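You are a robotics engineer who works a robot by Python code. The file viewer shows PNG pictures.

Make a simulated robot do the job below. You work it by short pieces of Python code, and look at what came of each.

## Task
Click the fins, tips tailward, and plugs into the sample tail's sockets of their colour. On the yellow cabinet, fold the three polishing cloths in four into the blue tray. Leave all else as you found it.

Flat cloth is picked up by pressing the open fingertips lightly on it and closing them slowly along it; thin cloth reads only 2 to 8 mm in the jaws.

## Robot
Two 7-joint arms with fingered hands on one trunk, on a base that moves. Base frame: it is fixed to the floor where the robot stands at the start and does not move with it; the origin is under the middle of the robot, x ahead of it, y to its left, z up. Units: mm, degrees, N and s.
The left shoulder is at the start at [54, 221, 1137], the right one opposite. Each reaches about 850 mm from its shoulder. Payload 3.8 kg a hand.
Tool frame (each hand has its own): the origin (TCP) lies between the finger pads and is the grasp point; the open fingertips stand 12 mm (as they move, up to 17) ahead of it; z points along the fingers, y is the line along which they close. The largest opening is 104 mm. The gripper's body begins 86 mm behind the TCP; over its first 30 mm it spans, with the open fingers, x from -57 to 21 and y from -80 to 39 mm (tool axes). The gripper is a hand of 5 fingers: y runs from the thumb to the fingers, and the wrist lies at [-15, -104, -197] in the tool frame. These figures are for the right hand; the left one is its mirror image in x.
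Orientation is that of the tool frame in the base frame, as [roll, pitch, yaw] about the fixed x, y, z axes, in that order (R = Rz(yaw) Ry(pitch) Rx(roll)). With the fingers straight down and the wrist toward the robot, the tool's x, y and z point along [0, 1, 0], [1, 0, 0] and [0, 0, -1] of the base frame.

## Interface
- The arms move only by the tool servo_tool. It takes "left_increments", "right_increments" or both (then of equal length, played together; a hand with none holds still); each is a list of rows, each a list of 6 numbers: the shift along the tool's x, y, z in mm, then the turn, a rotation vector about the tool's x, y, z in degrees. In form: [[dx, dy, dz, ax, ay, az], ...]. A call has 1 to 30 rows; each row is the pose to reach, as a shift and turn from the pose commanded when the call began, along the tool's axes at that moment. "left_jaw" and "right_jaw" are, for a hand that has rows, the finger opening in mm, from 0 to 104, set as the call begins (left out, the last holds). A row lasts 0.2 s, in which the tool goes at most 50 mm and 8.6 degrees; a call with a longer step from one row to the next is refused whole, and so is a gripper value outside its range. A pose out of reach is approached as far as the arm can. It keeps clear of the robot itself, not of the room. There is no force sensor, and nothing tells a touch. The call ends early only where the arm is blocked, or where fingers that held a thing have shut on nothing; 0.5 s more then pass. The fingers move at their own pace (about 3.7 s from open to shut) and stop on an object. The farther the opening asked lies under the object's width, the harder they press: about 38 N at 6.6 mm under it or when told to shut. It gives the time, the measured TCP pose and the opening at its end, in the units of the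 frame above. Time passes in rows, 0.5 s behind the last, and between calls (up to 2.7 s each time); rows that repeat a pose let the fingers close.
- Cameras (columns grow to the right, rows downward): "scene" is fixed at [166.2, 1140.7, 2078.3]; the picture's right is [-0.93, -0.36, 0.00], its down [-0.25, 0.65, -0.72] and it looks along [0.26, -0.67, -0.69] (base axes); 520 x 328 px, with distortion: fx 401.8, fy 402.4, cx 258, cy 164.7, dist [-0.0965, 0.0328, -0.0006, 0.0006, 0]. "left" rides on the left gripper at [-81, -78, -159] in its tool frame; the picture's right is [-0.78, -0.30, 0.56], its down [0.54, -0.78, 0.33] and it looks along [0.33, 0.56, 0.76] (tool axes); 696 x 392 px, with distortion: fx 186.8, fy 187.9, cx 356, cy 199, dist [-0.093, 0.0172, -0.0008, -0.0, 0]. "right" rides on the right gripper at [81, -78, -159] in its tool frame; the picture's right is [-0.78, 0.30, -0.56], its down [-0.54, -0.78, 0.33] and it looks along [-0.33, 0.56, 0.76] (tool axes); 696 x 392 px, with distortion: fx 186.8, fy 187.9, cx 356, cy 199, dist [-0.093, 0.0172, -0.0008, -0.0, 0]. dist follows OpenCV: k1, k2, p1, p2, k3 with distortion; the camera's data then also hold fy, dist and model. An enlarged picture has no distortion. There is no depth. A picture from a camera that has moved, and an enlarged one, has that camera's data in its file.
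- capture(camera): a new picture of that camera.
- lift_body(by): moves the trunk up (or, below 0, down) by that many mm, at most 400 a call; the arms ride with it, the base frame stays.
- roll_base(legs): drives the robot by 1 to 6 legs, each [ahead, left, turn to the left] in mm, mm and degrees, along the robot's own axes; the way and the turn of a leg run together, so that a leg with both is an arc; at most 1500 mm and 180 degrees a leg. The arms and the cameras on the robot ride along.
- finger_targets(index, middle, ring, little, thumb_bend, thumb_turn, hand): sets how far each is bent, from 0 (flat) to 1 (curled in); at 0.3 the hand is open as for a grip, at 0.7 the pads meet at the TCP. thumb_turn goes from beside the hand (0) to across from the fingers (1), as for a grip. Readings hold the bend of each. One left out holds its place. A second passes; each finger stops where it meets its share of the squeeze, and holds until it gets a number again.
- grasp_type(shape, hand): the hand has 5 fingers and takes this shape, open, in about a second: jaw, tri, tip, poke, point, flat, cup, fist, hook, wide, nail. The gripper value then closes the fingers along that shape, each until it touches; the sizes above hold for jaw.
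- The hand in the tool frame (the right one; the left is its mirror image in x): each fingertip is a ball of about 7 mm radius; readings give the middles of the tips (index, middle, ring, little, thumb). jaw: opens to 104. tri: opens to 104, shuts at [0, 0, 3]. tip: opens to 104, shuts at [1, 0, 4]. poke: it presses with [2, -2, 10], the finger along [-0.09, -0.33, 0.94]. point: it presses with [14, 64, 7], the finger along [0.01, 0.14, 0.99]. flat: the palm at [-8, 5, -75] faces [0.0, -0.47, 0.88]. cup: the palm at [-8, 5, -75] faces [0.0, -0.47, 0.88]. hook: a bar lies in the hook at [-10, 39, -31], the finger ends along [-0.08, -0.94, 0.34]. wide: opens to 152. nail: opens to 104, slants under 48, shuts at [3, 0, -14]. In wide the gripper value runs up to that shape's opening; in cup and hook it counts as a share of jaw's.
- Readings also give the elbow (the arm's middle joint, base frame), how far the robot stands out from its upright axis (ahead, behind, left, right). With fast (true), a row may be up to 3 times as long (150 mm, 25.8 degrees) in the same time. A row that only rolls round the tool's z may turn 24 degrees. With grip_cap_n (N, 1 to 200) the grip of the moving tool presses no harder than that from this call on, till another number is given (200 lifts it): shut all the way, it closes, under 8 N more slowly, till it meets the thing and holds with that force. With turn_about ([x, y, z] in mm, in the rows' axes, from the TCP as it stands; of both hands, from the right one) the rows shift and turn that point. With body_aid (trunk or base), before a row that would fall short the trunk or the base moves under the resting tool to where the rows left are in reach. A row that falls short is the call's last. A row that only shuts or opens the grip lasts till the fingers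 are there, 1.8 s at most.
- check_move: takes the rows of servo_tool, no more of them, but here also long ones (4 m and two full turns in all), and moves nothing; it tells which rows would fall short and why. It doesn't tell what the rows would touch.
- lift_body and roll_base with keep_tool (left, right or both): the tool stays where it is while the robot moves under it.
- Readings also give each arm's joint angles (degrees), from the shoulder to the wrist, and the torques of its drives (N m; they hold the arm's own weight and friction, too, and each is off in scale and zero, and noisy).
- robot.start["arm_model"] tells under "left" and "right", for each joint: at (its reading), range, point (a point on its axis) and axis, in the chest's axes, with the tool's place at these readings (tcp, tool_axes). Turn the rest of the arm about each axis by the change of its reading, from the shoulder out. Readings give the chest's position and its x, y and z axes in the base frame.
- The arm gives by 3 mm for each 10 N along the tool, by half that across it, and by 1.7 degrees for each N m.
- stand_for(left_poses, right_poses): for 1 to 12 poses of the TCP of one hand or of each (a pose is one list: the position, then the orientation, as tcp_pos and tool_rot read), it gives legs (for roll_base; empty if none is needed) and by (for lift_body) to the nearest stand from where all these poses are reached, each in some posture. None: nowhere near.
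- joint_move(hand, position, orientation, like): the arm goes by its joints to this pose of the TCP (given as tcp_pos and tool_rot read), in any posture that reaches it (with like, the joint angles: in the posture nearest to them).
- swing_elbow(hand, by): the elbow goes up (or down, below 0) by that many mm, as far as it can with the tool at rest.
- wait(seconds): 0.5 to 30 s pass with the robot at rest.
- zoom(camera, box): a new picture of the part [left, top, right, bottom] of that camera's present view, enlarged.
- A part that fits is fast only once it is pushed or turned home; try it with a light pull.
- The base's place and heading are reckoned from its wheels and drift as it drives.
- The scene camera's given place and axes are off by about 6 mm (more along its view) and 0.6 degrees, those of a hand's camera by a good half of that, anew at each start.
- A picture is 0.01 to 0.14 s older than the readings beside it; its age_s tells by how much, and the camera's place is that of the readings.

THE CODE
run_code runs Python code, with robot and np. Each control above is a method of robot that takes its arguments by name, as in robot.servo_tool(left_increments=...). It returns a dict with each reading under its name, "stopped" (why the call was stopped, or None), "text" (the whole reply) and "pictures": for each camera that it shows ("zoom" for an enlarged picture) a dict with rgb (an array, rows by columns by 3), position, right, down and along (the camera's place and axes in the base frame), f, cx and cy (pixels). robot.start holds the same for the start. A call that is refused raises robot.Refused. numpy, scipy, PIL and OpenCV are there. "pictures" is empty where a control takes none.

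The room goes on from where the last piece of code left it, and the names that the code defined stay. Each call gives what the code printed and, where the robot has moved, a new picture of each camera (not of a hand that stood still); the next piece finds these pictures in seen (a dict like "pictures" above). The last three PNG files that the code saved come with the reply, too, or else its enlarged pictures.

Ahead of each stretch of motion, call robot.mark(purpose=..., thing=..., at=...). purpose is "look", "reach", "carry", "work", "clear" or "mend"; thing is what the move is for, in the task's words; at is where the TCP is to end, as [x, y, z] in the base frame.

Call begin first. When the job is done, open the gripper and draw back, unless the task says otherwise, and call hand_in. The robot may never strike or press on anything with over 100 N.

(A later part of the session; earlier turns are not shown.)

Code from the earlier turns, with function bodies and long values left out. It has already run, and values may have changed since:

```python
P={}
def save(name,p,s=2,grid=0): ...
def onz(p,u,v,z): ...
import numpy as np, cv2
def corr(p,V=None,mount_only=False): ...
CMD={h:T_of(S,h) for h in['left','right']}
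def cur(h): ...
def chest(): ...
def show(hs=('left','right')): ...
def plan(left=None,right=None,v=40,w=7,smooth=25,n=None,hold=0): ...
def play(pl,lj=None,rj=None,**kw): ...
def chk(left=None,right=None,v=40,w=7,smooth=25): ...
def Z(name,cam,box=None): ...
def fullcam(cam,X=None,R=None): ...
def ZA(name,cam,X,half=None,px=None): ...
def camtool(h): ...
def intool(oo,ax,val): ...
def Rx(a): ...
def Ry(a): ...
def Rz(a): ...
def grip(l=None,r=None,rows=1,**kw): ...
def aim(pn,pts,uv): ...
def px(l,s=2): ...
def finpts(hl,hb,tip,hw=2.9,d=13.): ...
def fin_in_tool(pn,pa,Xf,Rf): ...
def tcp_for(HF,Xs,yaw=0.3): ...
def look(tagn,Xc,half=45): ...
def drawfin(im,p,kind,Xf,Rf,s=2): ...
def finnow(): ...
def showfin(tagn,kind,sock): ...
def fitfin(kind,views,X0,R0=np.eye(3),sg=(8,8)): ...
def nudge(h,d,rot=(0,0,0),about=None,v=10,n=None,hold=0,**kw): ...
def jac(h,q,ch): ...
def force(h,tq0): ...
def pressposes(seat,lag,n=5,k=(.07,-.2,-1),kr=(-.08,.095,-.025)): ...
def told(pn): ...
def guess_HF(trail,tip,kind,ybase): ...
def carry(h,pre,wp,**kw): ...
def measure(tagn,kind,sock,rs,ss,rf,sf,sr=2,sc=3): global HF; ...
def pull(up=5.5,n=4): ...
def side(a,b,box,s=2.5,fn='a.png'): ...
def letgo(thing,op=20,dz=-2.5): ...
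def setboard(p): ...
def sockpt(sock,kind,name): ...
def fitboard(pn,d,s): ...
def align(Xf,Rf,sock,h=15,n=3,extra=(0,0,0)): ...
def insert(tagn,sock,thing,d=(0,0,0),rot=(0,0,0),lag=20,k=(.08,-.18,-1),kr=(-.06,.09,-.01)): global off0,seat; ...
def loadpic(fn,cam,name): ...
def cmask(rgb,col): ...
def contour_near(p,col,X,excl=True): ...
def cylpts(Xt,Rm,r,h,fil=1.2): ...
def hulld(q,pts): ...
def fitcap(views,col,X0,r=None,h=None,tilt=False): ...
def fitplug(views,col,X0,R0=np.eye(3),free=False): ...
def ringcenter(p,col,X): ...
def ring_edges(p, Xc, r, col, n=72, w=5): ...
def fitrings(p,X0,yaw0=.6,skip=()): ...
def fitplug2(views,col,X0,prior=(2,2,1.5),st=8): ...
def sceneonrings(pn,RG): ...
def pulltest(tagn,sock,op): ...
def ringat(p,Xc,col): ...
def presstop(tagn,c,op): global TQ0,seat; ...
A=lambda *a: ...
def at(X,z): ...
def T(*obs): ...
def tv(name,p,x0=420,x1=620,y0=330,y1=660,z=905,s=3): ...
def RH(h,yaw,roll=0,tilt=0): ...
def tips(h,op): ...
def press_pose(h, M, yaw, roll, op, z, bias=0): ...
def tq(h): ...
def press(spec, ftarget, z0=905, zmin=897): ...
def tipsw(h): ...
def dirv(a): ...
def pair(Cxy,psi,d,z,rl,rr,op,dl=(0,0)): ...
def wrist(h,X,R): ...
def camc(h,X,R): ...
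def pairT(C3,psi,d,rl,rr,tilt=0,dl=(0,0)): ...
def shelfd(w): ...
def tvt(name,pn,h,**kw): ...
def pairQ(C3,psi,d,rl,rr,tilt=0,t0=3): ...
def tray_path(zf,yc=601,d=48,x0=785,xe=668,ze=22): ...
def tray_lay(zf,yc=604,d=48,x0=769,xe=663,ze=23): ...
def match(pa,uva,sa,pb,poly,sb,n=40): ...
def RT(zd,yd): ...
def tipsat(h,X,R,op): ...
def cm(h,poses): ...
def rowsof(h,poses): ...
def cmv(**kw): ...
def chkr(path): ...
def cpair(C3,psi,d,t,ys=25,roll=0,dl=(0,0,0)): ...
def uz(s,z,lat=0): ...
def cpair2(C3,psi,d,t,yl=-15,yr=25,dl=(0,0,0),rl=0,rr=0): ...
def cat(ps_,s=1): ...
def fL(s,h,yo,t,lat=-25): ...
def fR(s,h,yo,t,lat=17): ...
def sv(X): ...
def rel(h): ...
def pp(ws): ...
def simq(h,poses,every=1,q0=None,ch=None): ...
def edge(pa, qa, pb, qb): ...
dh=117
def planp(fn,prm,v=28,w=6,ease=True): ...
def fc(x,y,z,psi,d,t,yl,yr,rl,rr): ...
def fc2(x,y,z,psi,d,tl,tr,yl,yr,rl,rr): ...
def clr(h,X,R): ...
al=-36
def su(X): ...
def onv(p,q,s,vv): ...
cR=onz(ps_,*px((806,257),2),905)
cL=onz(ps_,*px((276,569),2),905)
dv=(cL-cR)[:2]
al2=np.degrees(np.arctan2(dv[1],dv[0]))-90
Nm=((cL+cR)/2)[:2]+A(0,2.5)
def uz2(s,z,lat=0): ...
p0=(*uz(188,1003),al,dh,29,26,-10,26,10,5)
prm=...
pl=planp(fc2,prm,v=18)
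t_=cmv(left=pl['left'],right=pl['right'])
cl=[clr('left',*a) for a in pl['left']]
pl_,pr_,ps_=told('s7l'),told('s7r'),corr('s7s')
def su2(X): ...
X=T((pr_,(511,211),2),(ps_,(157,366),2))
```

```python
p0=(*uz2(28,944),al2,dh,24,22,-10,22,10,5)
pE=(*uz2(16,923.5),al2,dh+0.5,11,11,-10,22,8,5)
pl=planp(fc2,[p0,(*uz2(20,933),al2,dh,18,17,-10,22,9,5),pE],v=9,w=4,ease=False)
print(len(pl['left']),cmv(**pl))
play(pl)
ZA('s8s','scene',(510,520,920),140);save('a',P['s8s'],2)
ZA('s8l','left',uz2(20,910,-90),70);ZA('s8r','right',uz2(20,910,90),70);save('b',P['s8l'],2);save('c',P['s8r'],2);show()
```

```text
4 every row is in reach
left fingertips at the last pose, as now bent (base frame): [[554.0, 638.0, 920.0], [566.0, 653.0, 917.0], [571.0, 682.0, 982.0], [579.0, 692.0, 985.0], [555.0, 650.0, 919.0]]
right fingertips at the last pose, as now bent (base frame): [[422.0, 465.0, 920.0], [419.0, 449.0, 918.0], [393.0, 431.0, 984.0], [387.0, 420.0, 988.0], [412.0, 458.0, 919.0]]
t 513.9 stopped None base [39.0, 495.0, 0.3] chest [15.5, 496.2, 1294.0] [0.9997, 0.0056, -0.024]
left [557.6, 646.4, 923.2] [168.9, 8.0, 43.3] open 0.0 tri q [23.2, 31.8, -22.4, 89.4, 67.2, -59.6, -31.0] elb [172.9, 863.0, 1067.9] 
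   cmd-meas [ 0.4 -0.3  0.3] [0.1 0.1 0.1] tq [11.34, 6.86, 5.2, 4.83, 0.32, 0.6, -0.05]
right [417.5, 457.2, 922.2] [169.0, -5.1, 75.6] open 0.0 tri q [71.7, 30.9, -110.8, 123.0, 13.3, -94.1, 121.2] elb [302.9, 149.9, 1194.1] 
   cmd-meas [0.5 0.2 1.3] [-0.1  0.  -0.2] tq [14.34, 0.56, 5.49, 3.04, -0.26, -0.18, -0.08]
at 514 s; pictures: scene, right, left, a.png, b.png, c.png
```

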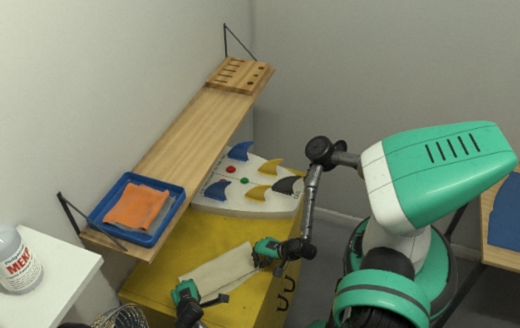

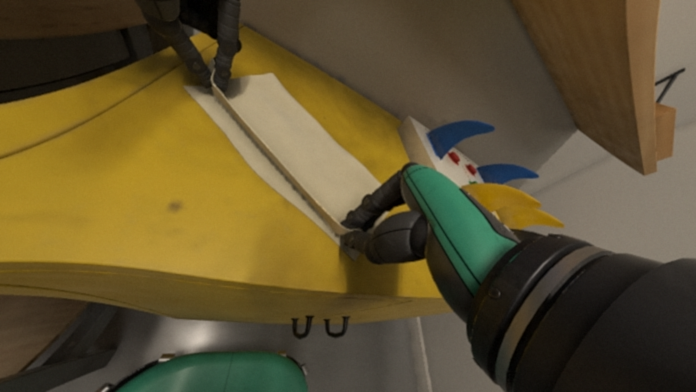

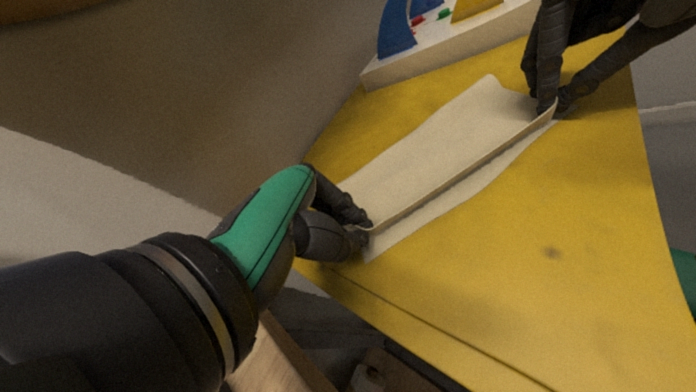

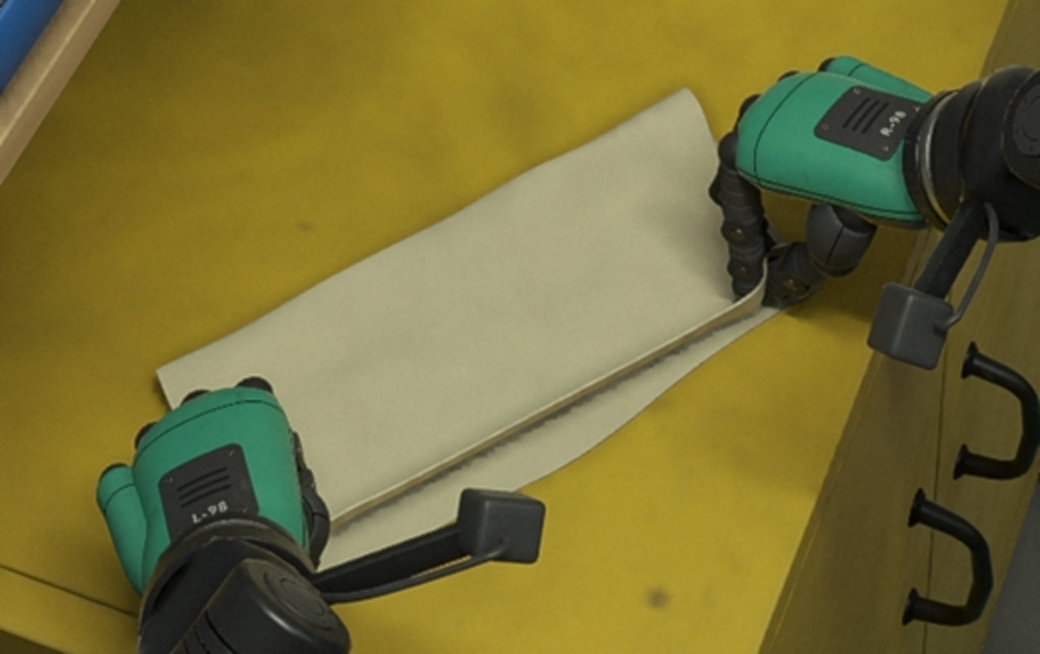

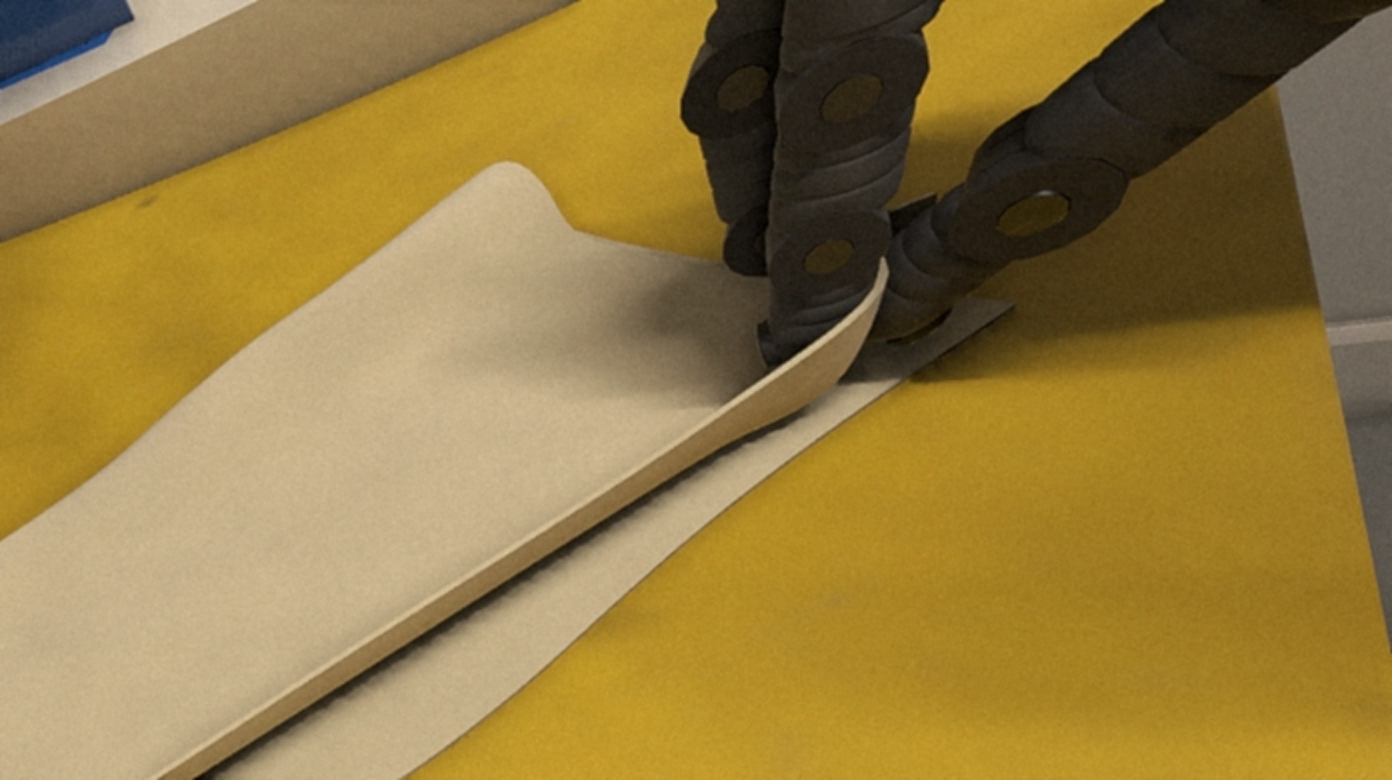

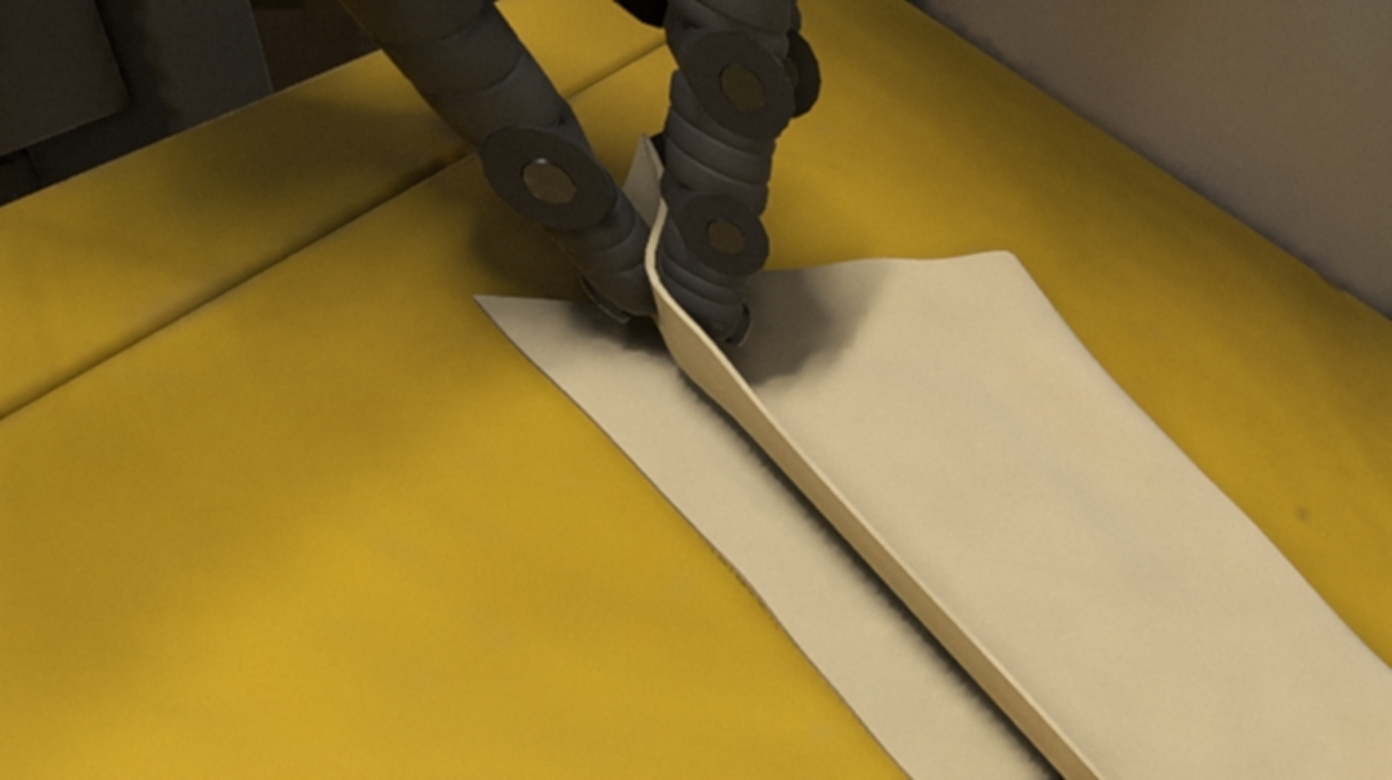

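```python
robot.mark(purpose='clear',thing='cream polishing cloth',at=[float(x) for x in CMD['right'][0]+A(-10,5,58)])
pl={'left':rel('left'),'right':rel('right')}
Xl,Rl=pl['left'][-1];Xr,Rr=pl['right'][-1]
for k,dz in enumerate((12,28,45)):
    pl['left'].append((Xl+A(-3*(k+1),-2*(k+1),dz),Rz(7*(k+1))@Rl));pl['right'].append((Xr+A(4*(k+1),0,dz),Rz(5*(k+1))@Rr))
print(cmv(**pl)[:30],[round(np.linalg.norm(camc('left',*a)-camc('right',*b))) for a,b in zip(pl['left'],pl['right'])])
play(pl,lj=44,rj=44);show()
ZA('t1L','left',(525,525,905),150);ZA('t1R','right',(525,525,905),150);ZA('t1S','scene',(520,525,905),130);save('a',P['t1S'],2)
tv('b.png',told('t1L'),360,700,340,700,906,3);tv('c.png',told('t1R'),360,700,340,700,906,3)
```

```text
every row is in reach
left fin [171, 172, 174, 175, 177, 178, 180, 171, 163, 157]
t 516.3 stopped None base [39.0, 495.0, 0.3] chest [15.0, 495.9, 1295.0] [0.9997, 0.0056, -0.0232]
left [534.5, 654.7, 981.6] [169.0, 8.1, 64.2] open 43.7 tri q [14.2, 35.3, -17.2, 111.4, 44.7, -61.2, 4.7] elb [134.9, 879.0, 1063.1] 
   cmd-meas [ 0.4 -0.4  0.9] [ 0.1 -0.   0.2] tq [10.18, 5.29, 4.68, 5.01, 0.25, 0.64, 0.0]
right [409.0, 462.1, 981.6] [169.0, -4.8, 90.3] open 43.7 tri q [81.0, 38.7, -110.5, 133.9, 16.7, -85.1, 109.8] elb [297.1, 116.0, 1239.9] 
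   cmd-meas [1.7 0.6 0.9] [0.2 0.  0.1] tq [14.06, 0.83, 6.83, 2.43, -0.67, 0.07, 0.06]
at 516 s; pictures: scene, right, left, a.png, b.png, c.png
```

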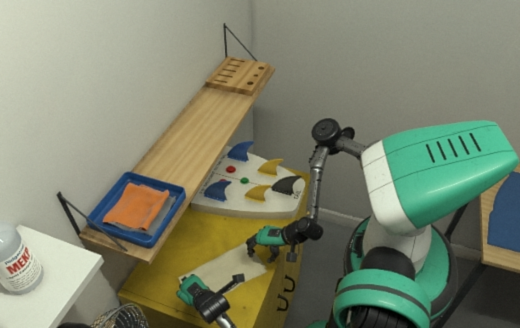

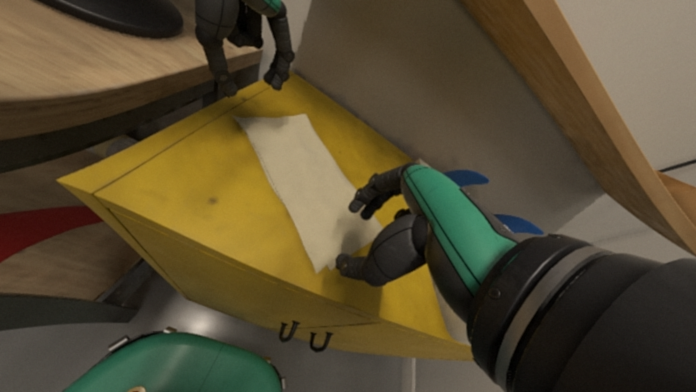

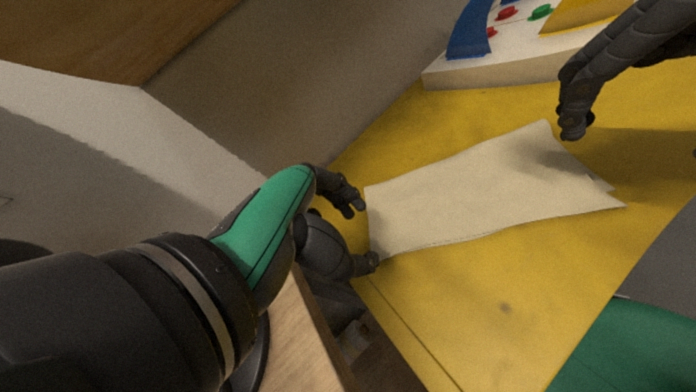

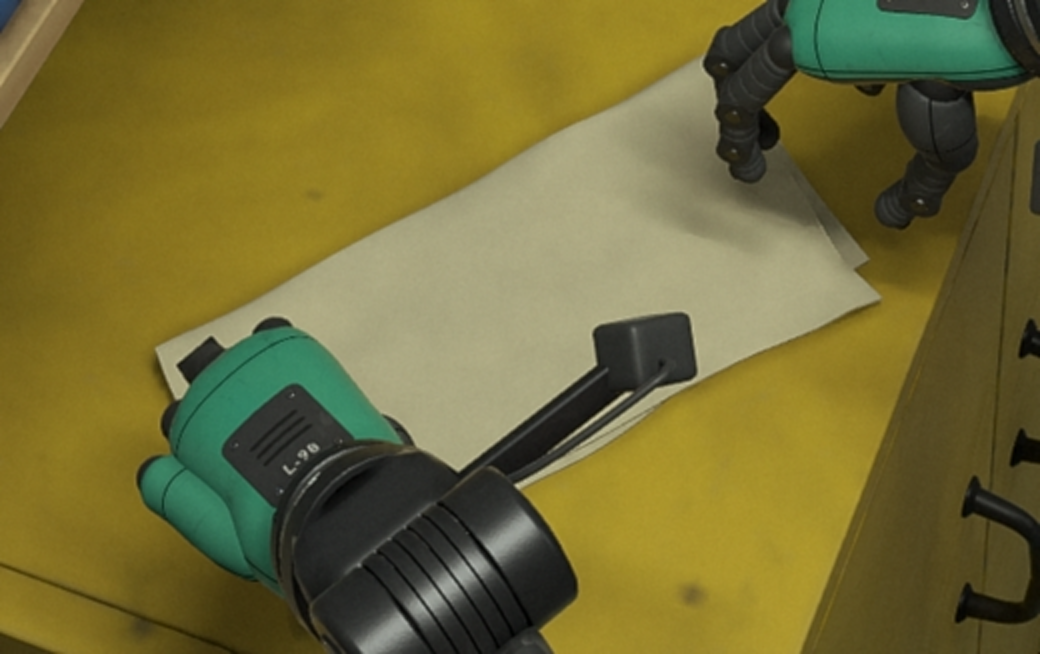

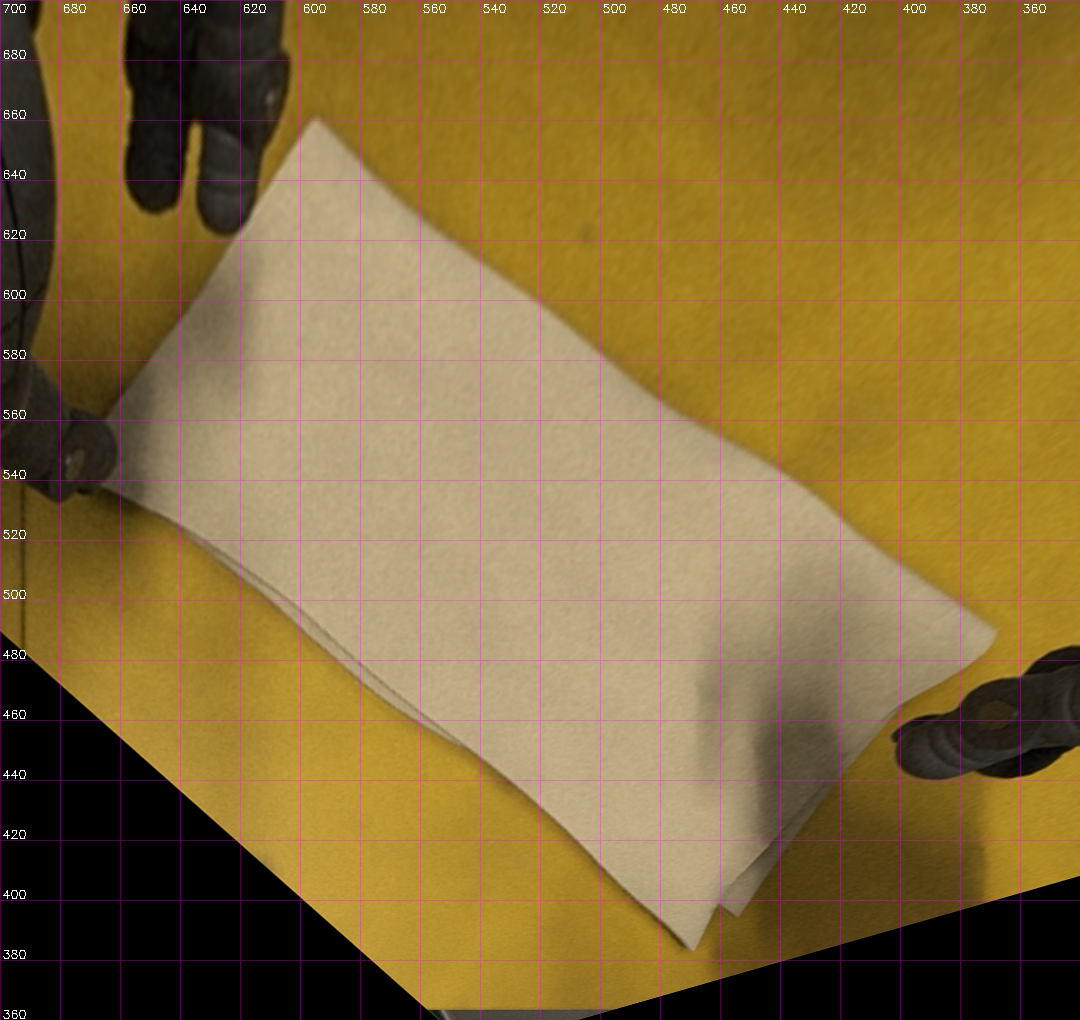

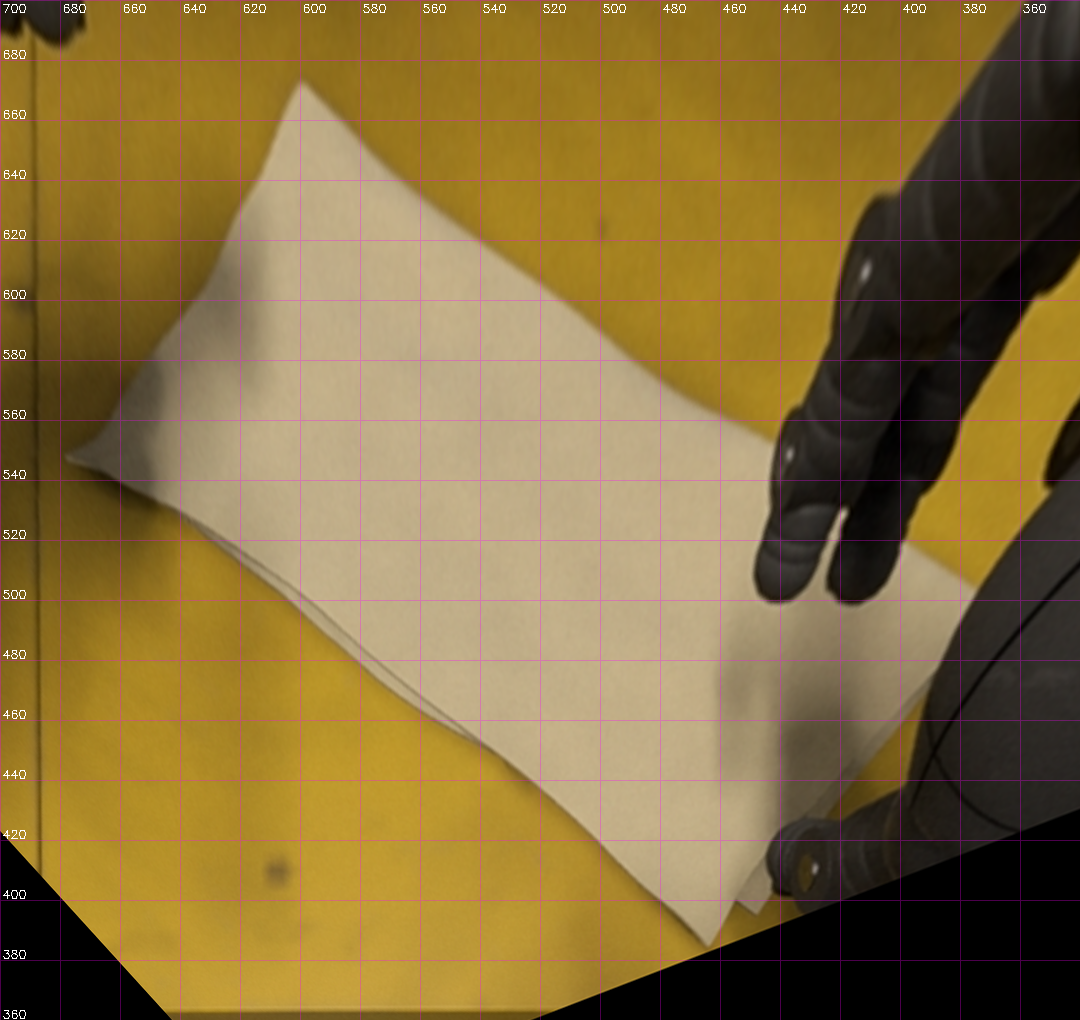

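```python
psi=52;n_=dirv(psi+90);a_=dirv(psi);op=48;rl,rr=25,23
MR=A(552.5,495.7)+6*a_;ML=A(481,559)+6*a_
hl,hr=press_pose('left',ML,psi,rl,op,914),press_pose('right',MR,psi,rr,op,917)
hl2,hr2=press_pose('left',ML,psi,rl,op,945),press_pose('right',MR+A(-6,0),psi,rr,op,945)
pl=plan(left=[(A(500,620,985),RH('left',12,15,8)),hl2,hl],right=[(A(480,470,985),RH('right',28,15,8)),hr2,hr],v=30,w=7)
print(len(pl['left']),[round(np.linalg.norm(camc('left',*a)-camc('right',*b))) for a,b in zip(pl['left'],pl['right'])],[clr('right',*b) for b in pl['right']])
print(cmv(**pl)[:200]);ql=simq('left',pl['left'],4);qr=simq('right',pl['right'],4)
def fq(x,y,z,psi,d,rl,rr,t): return pairQ((x,y,z),psi,d,rl,rr,t)
Cc=(hl[0]+hr[0])/2
prm=[(Cc[0],Cc[1],917,psi,46,rl,rr,0),(Cc[0]-8,Cc[1],945,psi-1,48,rl,rr,0),(Cc[0]-28,Cc[1]+2,995,psi-4,49,rl-1,rr+1,3),(Cc[0]-35,Cc[1]+5,1048,psi-12,49,rl-3,rr+2,7),(515,545,1060,18,49,17,28,14),(570,546,1056,0,49,15,29,21)]
pl2=planp(fq,prm,v=20,w=5)
print([clr('right',*b) for b in pl2['right']],[round(np.linalg.norm(camc('left',*a)-camc('right',*b))) for a,b in zip(pl2['left'],pl2['right'])]);ql=simq('left',pl2['left'],4,ql);qr=simq('right',pl2['right'],4,qr)
```

```text
14 [151, 141, 131, 122, 114, 106, 97, 87, 77, 71, 69, 72, 74, 76] [210, 202, 191, 180, 168, 157, 142, 128, 113, 93, 74, 67, 73, 78]
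every row is in reach
left fingertips at the last pose, as now bent (base frame): [[508.0, 583.0, 928.0], [495.0, 593.0, 921.0], [439.0, 584.0, 965.0], [429.0, 591.0, 966.0], [467.0, 540.0, 921.0]]
ri
l [532. 651. 983.] [ 13.  34. -17. 113.  40. -62.  10.] 0.0 elb [ 131.  873. 1058.] wr [ 418.  742. 1152.]
l [508. 628. 984.] [  6.  22. -19. 123.  10. -73.  38.] 0.0 elb [ 104.  819. 1024.] wr [ 371.  677. 1154.]
l [493. 596. 973.] [  2.   9. -26. 123. -20. -81.  62.] 0.0 elb [  83.  748. 1004.] wr [ 343.  599. 1139.]
l [484. 565. 937.] [ -1.  -2. -33. 113. -42. -84.  87.] 0.0 elb [  68.  692. 1002.] wr [ 336.  528. 1100.]
l [483. 564. 927.] [ -1.  -2. -33. 112. -42. -83.  88.] 0.0 elb [  65.  692. 1002.] wr [ 336.  526. 1090.]
r [417. 463. 983.] [  82.   41. -110.  133.   17.  -80.  107.] 0.0 elb [ 292.  107. 1245.] wr [ 280.  424. 1155.]
r [460. 468. 984.] [  88.   49. -112.  124.   26.  -47.   90.] 0.0 elb [ 270.   76. 1269.] wr [ 355.  374. 1157.]
r [509. 482. 974.] [ 107.   34. -135.  103.   60.   -8.   65.] 0.0 elb [ 307.  130. 1342.] wr [ 454.  349. 1145.]
r [555. 499. 937.] [ 102.   15. -147.   73.   26.   26.  105.] 0.0 elb [ 342.  219. 1325.] wr [ 548.  351. 1104.]
r [557. 499. 930.] [ 101.   14. -147.   71.   26.   27.  105.] 0.0 elb [ 344.  222. 1317.] wr [ 552.  351. 1097.]
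[80, 69, 59, 55, 56, 58, 60, 62, 69, 75, 79, 78, 77, 75, 72, 69, 68, 67] [73, 75, 77, 78, 78, 78, 77, 75, 74, 72, 71, 70, 69, 68, 67, 66, 66, 65]
l [482. 561. 923.] [ -1.  -2. -32. 112. -40. -82.  87.] 0.0 elb [  65.  692. 1002.] wr [ 337.  529. 1090.]
l [457. 566. 990.] [ -2.  -1. -35. 125. -41. -91.  78.] 0.0 elb [  62.  696. 1002.] wr [ 307.  536. 1153.]
l [ 457.  578. 1052.] [  3.   3. -34. 133. -35. -94.  62.] 0.0 elb [  88.  714. 1003.] wr [ 297.  562. 1207.]
l [ 499.  592. 1060.] [  8.  11. -26. 132. -15. -83.  48.] 0.0 elb [ 112.  758. 1010.] wr [ 331.  610. 1206.]
l [ 563.  595. 1057.] [ 14.  18. -21. 121.   5. -65.  35.] 0.0 elb [ 142.  798. 1026.] wr [ 392.  655. 1186.]
l [ 570.  595. 1056.] [ 15.  19. -21. 119.   7. -63.  34.] 0.0 elb [ 145.  801. 1028.] wr [ 399.  659. 1184.]
r [555. 503. 923.] [ 100.   12. -147.   70.   23.   28.  109.] 0.0 elb [ 345.  229. 1314.] wr [ 554.  359. 1094.]
r [530. 501. 990.] [ 112.   21. -145.   88.   23.   20.  110.] 0.0 elb [ 326.  188. 1368.] wr [ 517.  349. 1153.]
r [ 516.  499. 1052.] [ 118.   33. -140.  106.   26.    3.  110.] 0.0 elb [ 293.  132. 1390.] wr [ 463.  340. 1200.]
r [ 530.  498. 1060.] [ 105.   44. -123.  115.   16.  -23.  117.] 0.0 elb [ 281.   91. 1332.] wr [ 420.  354. 1190.]
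r [ 566.  497. 1057.] [  95.   41. -116.  114.    4.  -45.  128.] 0.0 elb [ 295.  104. 1295.] wr [ 406.  387. 1167.]
r [ 570.  497. 1056.] [  94.   40. -115.  114.    4.  -47.  129.] 0.0 elb [ 297.  108. 1293.] wr [ 406.  391. 1164.]
at 516 s; pictures: scene
```

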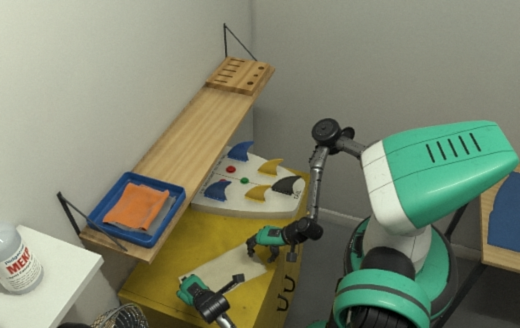

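```python
robot.mark(purpose='reach',thing='cream polishing cloth',at=[float(x) for x in press_pose('right',MR,psi,rr,op,903)[0]])
play(pl,lj=op,rj=op);show()
Z('t2L','left');Z('t2R','right')
tvt('a.png','t2L','left',box=(360,700,340,700,3),z=907);tvt('b.png','t2R','right',box=(360,700,340,700,3),z=907)
print(tipsw('left'),tipsw('right'))
```

```text
t 519.8 stopped None base [39.0, 495.0, 0.3] chest [15.3, 496.3, 1294.8] [0.9997, 0.0056, -0.0235]
left [483.1, 565.7, 926.2] [174.7, 25.0, 141.8] open 46.9 tri q [9.0, 11.8, -43.5, 112.1, -31.1, -91.7, 100.4] elb [114.1, 758.1, 1010.0] 
   cmd-meas [ 0.2 -1.3  0.8] [-0.2  0.1  0.1] tq [6.94, -2.62, 2.03, 5.86, -1.19, 0.39, -0.02]
right [555.9, 498.6, 928.3] [175.3, -23.1, 142.0] open 46.8 tri q [75.8, 29.9, -100.2, 71.5, 124.4, -34.1, -26.7] elb [314.1, 157.0, 1216.9] 
   cmd-meas [1.2 0.7 1.6] [-0.  -0.1 -0. ] tq [20.8, 0.18, 8.19, 0.97, 0.59, 0.47, -0.02]
[[508.5 585.7 929.3]
 [496.3 594.7 921.5]
 [466.2 539.5 921.5]] [[567.7 529.4 930.1]
 [581.4 519.  923.8]
 [535.  475.4 922.9]]
at 520 s; pictures: scene, right, left, a.png, b.png
```

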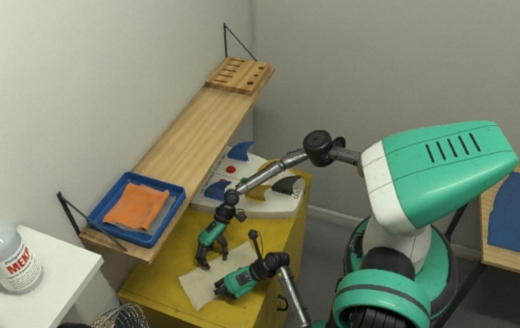

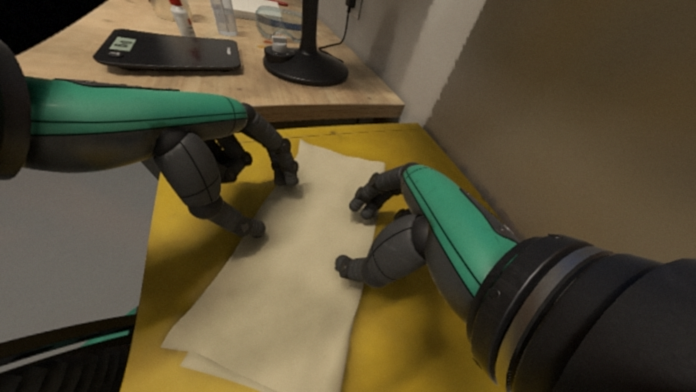

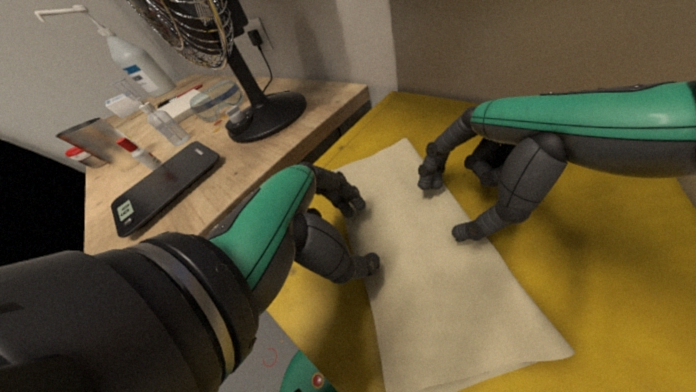

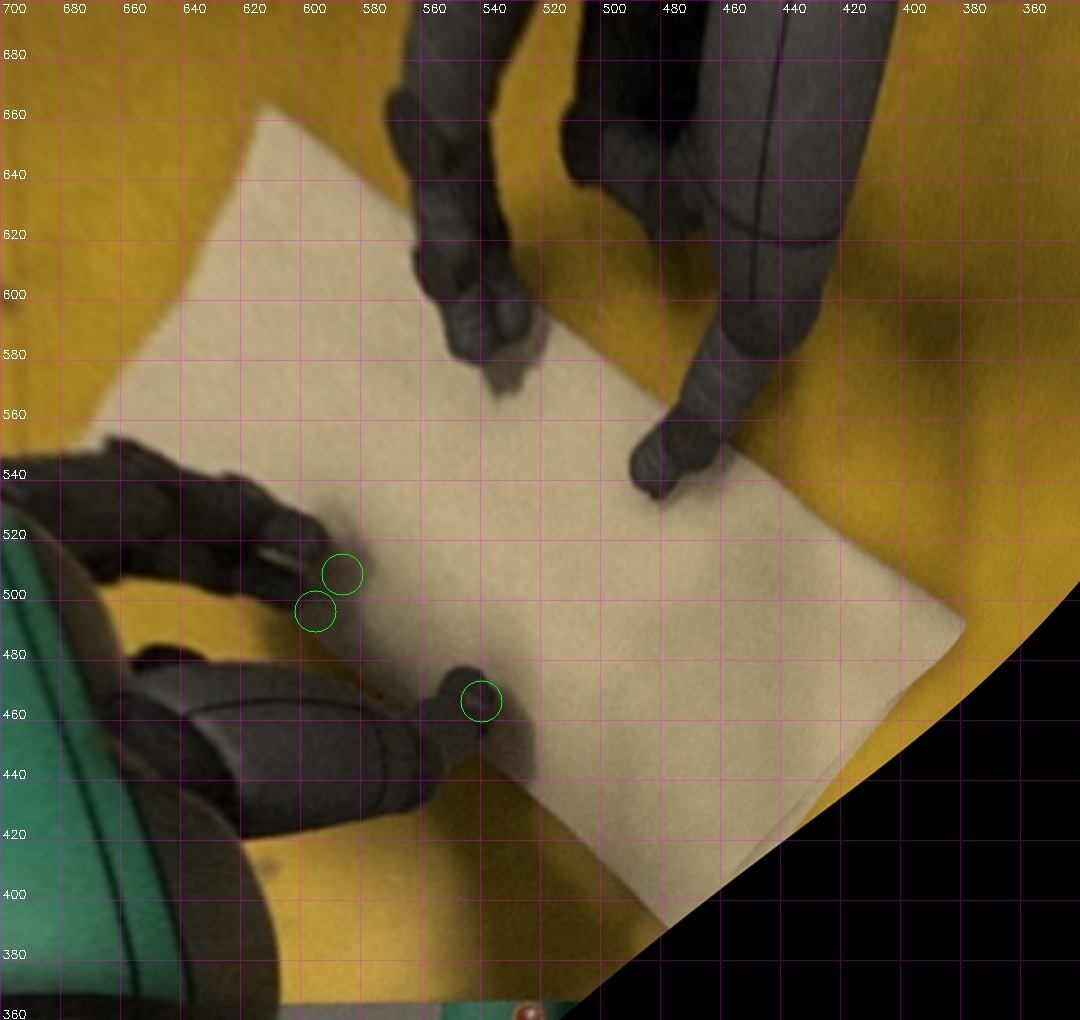

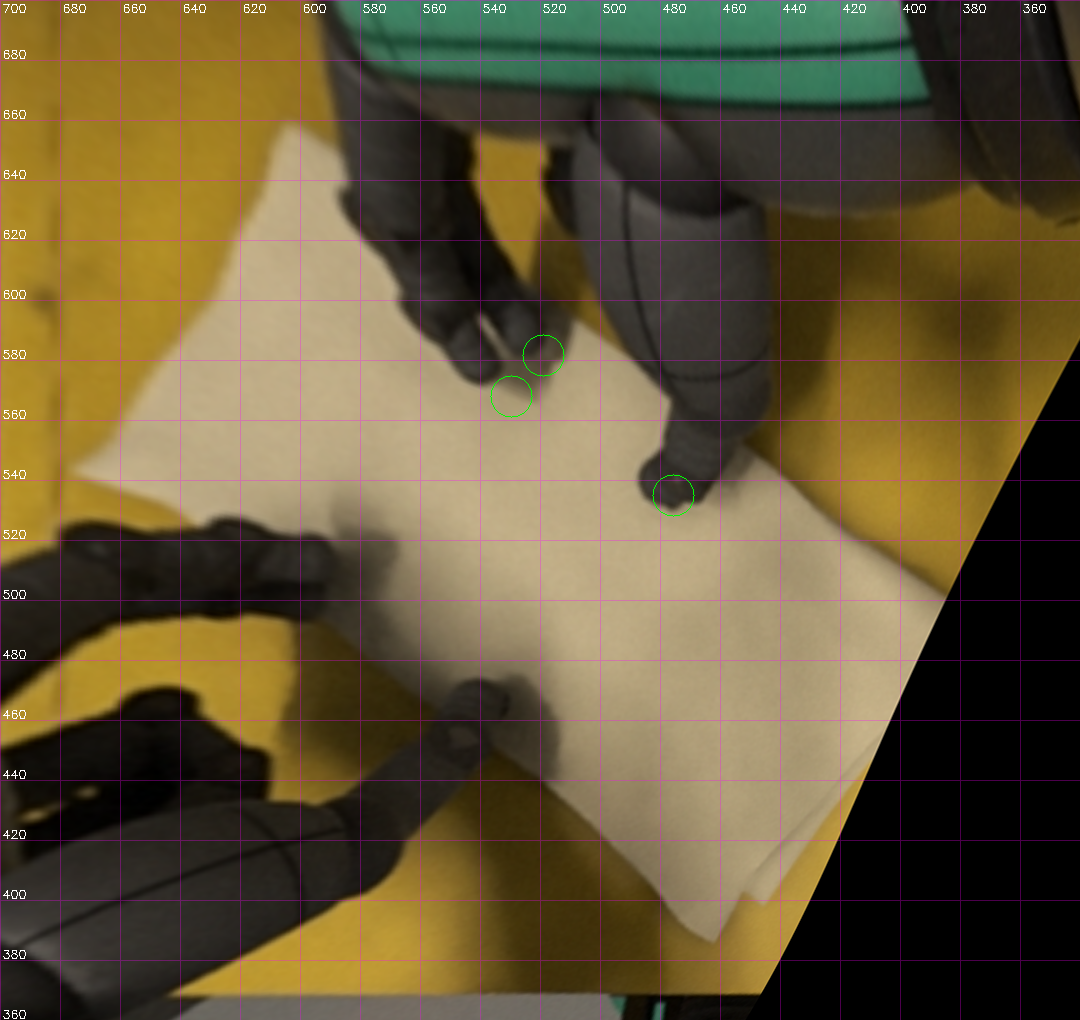

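```python
ML=ML-7*n_+4*a_;MR=MR+5*a_;rl=26
play({'left':[press_pose('left',ML,psi,rl,op,912),press_pose('left',ML,psi,rl,op,909)],'right':[press_pose('right',MR,psi,rr,op,914),press_pose('right',MR,psi,rr,op,911)]})
zz,t0=press({'left':(ML,psi,rl,op),'right':(MR,psi,rr,op)},{'left':5,'right':5},z0=903)
show();print(zz,tipsw('left'),tipsw('right'))
ZA('t3L','left',np.append((ML+MR)/2,910),80);ZA('t3R','right',np.append((ML+MR)/2,910),80);save('b',P['t3L'],2);save('c',P['t3R'],2)
```

```text
[('left', 903, np.float64(2.8), np.float64(0.8)), ('right', 903, np.float64(4.6), np.float64(1.1))]
[('left', np.float64(901.4), np.float64(6.2), np.float64(2.1)), ('right', np.float64(902.0), np.float64(6.5), np.float64(1.9))]
t 522.0 stopped None base [39.0, 495.0, 0.3] chest [14.4, 496.1, 1294.2] [0.9997, 0.0055, -0.0229]
left [491.1, 563.5, 916.5] [174.6, 26.3, 141.7] open 47.6 tri q [10.3, 12.8, -44.5, 109.7, -30.0, -89.5, 103.4] elb [120.1, 762.1, 1011.0] 
   cmd-meas [ 0.2 -0.2 -2.1] [0.1 0.3 0.2] tq [4.8, -1.04, 1.29, 3.85, -0.12, 0.04, -0.1]
right [559.6, 502.8, 916.9] [175.3, -23.0, 141.9] open 47.3 tri q [74.1, 27.8, -99.2, 68.3, 124.6, -34.5, -28.2] elb [315.0, 166.1, 1208.0] 
   cmd-meas [ 0.6  0.5 -1.9] [ 0.  -0.   0.1] tq [18.09, 0.41, 4.98, 1.55, 0.2, 0.36, -0.05]
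{'left': np.float64(901.3761688106594), 'right': np.float64(902.0350811978522)} [[516.4 583.5 919.8]
 [505.8 592.1 912.4]
 [475.5 537.1 911.6]] [[571.5 533.6 918.7]
 [585.2 523.2 912.4]
 [538.7 479.7 911.5]]
at 522 s; pictures: scene, right, left, b.png, c.png
```

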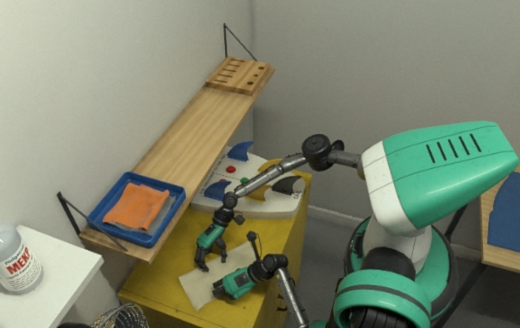

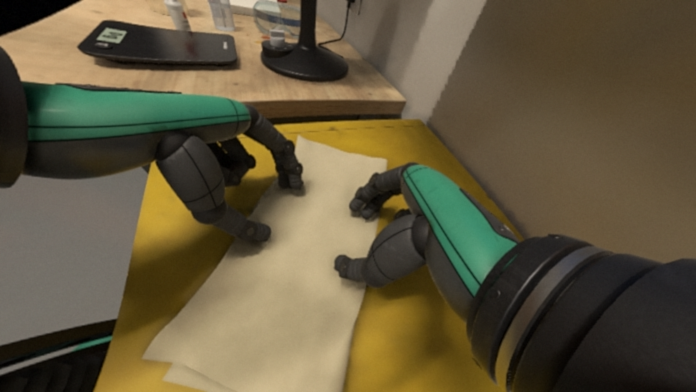

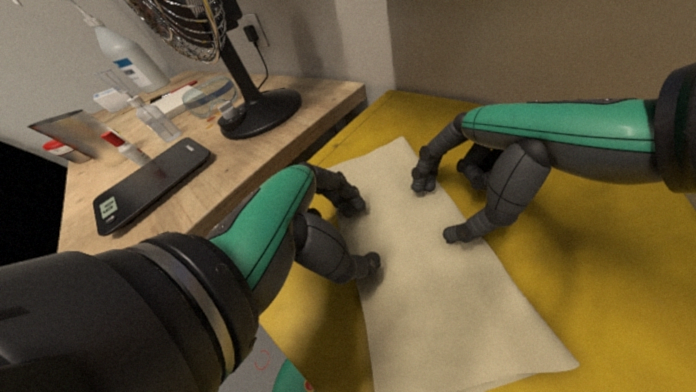

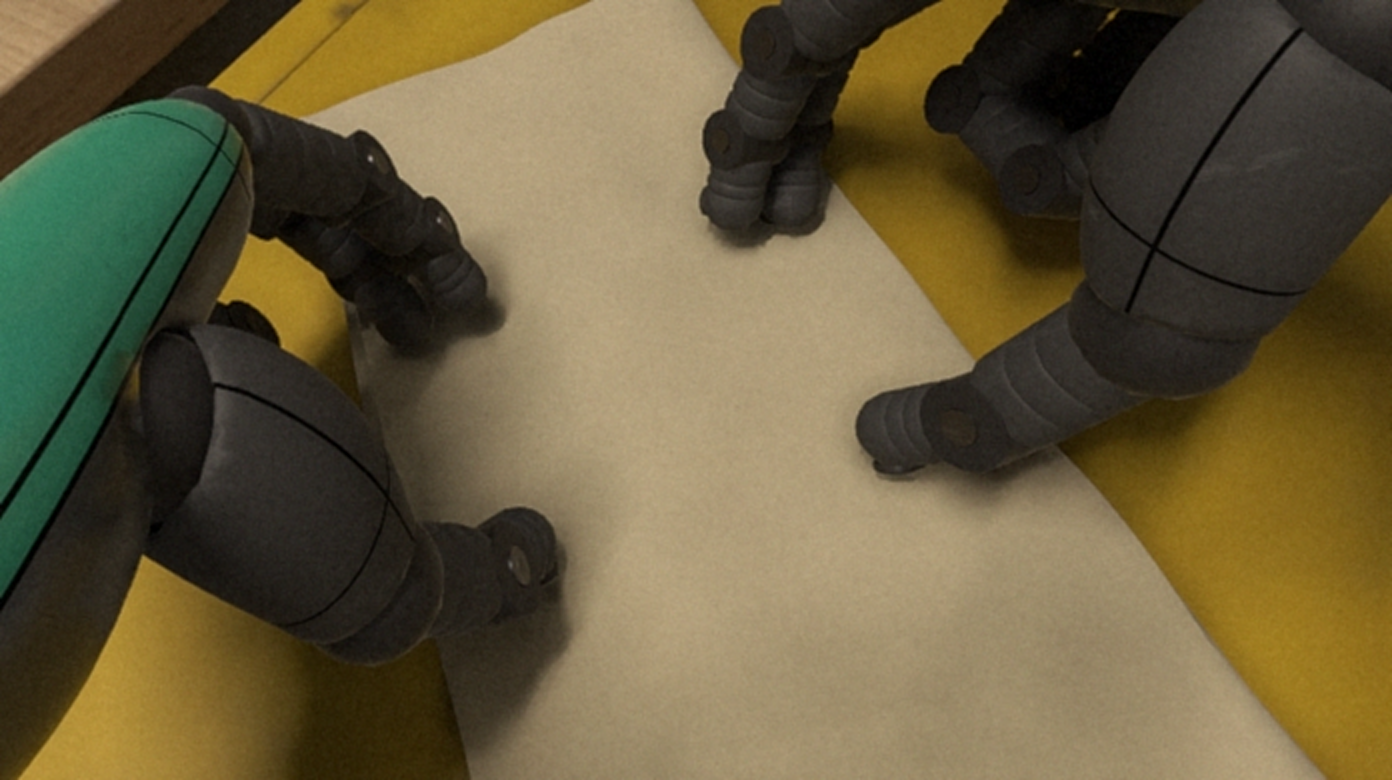

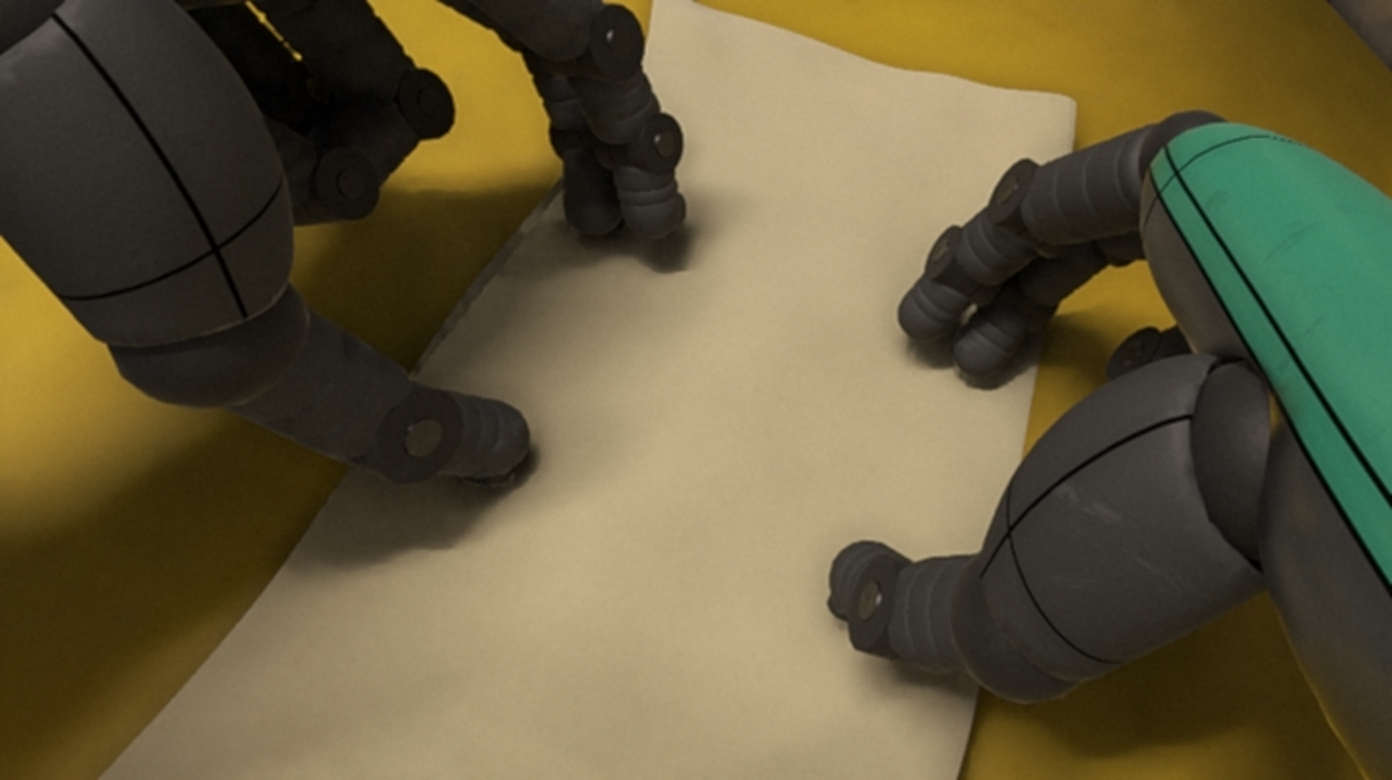

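```python
robot.mark(purpose='work',thing='cream polishing cloth',at=[float(x) for x in CMD['right'][0]])
play({'left':[CMD['left']]*3,'right':[CMD['right']]*3},lj=0,rj=0,grip_cap_n=15);show()
ZA('t4L','left',np.append((ML+MR)/2,910),80);ZA('t4R','right',np.append((ML+MR)/2,910),80);save('b',P['t4L'],2);save('c',P['t4R'],2)
Xl,Xr=CMD['left'][0],CMD['right'][0];Cc=(Xl+Xr)/2;dv=Xl-Xr;ps0=np.degrees(np.arctan2(dv[1],dv[0]))-90;d0=np.linalg.norm(dv)/2;print(Cc,ps0,d0)
prm=[(Cc[0],Cc[1],Cc[2],ps0,d0,rl,rr,2),(Cc[0]-8,Cc[1],945,ps0,d0+2,rl,rr,1),(Cc[0]-26,Cc[1]+2,995,ps0-3,d0+3,rl-1,rr+1,3),(Cc[0]-34,Cc[1]+5,1052,ps0-10,d0+3,rl-3,rr+2,7),(520,545,1068,18,d0+3,18,28,14),(575,546,1066,0,d0+3,15,30,22)]
pl=planp(fq,prm,v=20,w=5)
print(len(pl['left']),[clr('right',*b) for b in pl['right']],[round(np.linalg.norm(camc('left',*a)-camc('right',*b))) for a,b in zip(pl['left'],pl['right'])]);qr=simq('right',pl['right'],4);print(cmv(**pl)[:100])
```

```text
t 525.3 stopped None base [39.0, 495.0, 0.3] chest [14.2, 496.0, 1294.2] [0.9997, 0.0056, -0.0227]
left [491.7, 563.3, 916.9] [174.3, 26.4, 141.6] open 0.0 tri q [10.3, 12.7, -44.6, 109.6, -30.3, -89.4, 103.4] elb [120.1, 762.1, 1011.0] 
   cmd-meas [-0.4 -0.  -2.5] [-0.1  0.6  0.2] tq [4.13, -0.59, 1.1, 3.45, 0.09, -0.39, -0.16]
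right [558.9, 503.8, 917.6] [175.1, -23.2, 142.0] open 0.0 tri q [74.0, 28.0, -99.1, 68.5, 124.7, -34.3, -28.3] elb [315.0, 166.1, 1208.0] 
   cmd-meas [ 1.3 -0.5 -2.6] [-0.2 -0.1  0.1] tq [17.62, 1.39, 4.46, -0.02, -0.26, 0.44, -0.22]
[525.72 533.28 914.69] 48.97073344674291 45.687675291571985
18 [88, 75, 62, 57, 56, 56, 57, 57, 62, 68, 70, 69, 68, 66, 63, 60, 58, 57] [76, 78, 79, 80, 81, 80, 80, 78, 77, 75, 74, 72, 71, 70, 69, 69, 68, 68]
r [559. 503. 921.] [  76.   29. -101.   71.  123.  -32.  -24.] 0.0 elb [ 314.  160. 1215.] wr [ 548.  355. 1088.]
r [537. 501. 989.] [  86.   37. -107.   87.  118.  -28.   -9.] 0.0 elb [ 306.  125. 1264.] wr [ 519.  350. 1152.]
r [ 522.  500. 1056.] [ 105.   42. -122.  104.  103.  -13.   23.] 0.0 elb [ 287.  100. 1335.] wr [ 469.  342. 1205.]
r [ 535.  499. 1068.] [ 82.  50. -96. 114.  36. -30.  83.] 0.0 elb [ 264.   72. 1257.] wr [ 424.  354. 1198.]
r [ 571.  497. 1066.] [ 69.  45. -87. 114.   8. -45. 104.] 0.0 elb [ 267.   90. 1210.] wr [ 410.  385. 1173.]
r [ 575.  497. 1066.] [ 69.  44. -86. 113.   6. -47. 105.] 0.0 elb [ 269.   93. 1207.] wr [ 410.  389. 1170.]
every row is in reach
left fingertips at the last pose, as now bent (base frame): [[577.0, 583.0, 10
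at 525 s; pictures: scene, right, left, b.png, c.png
```

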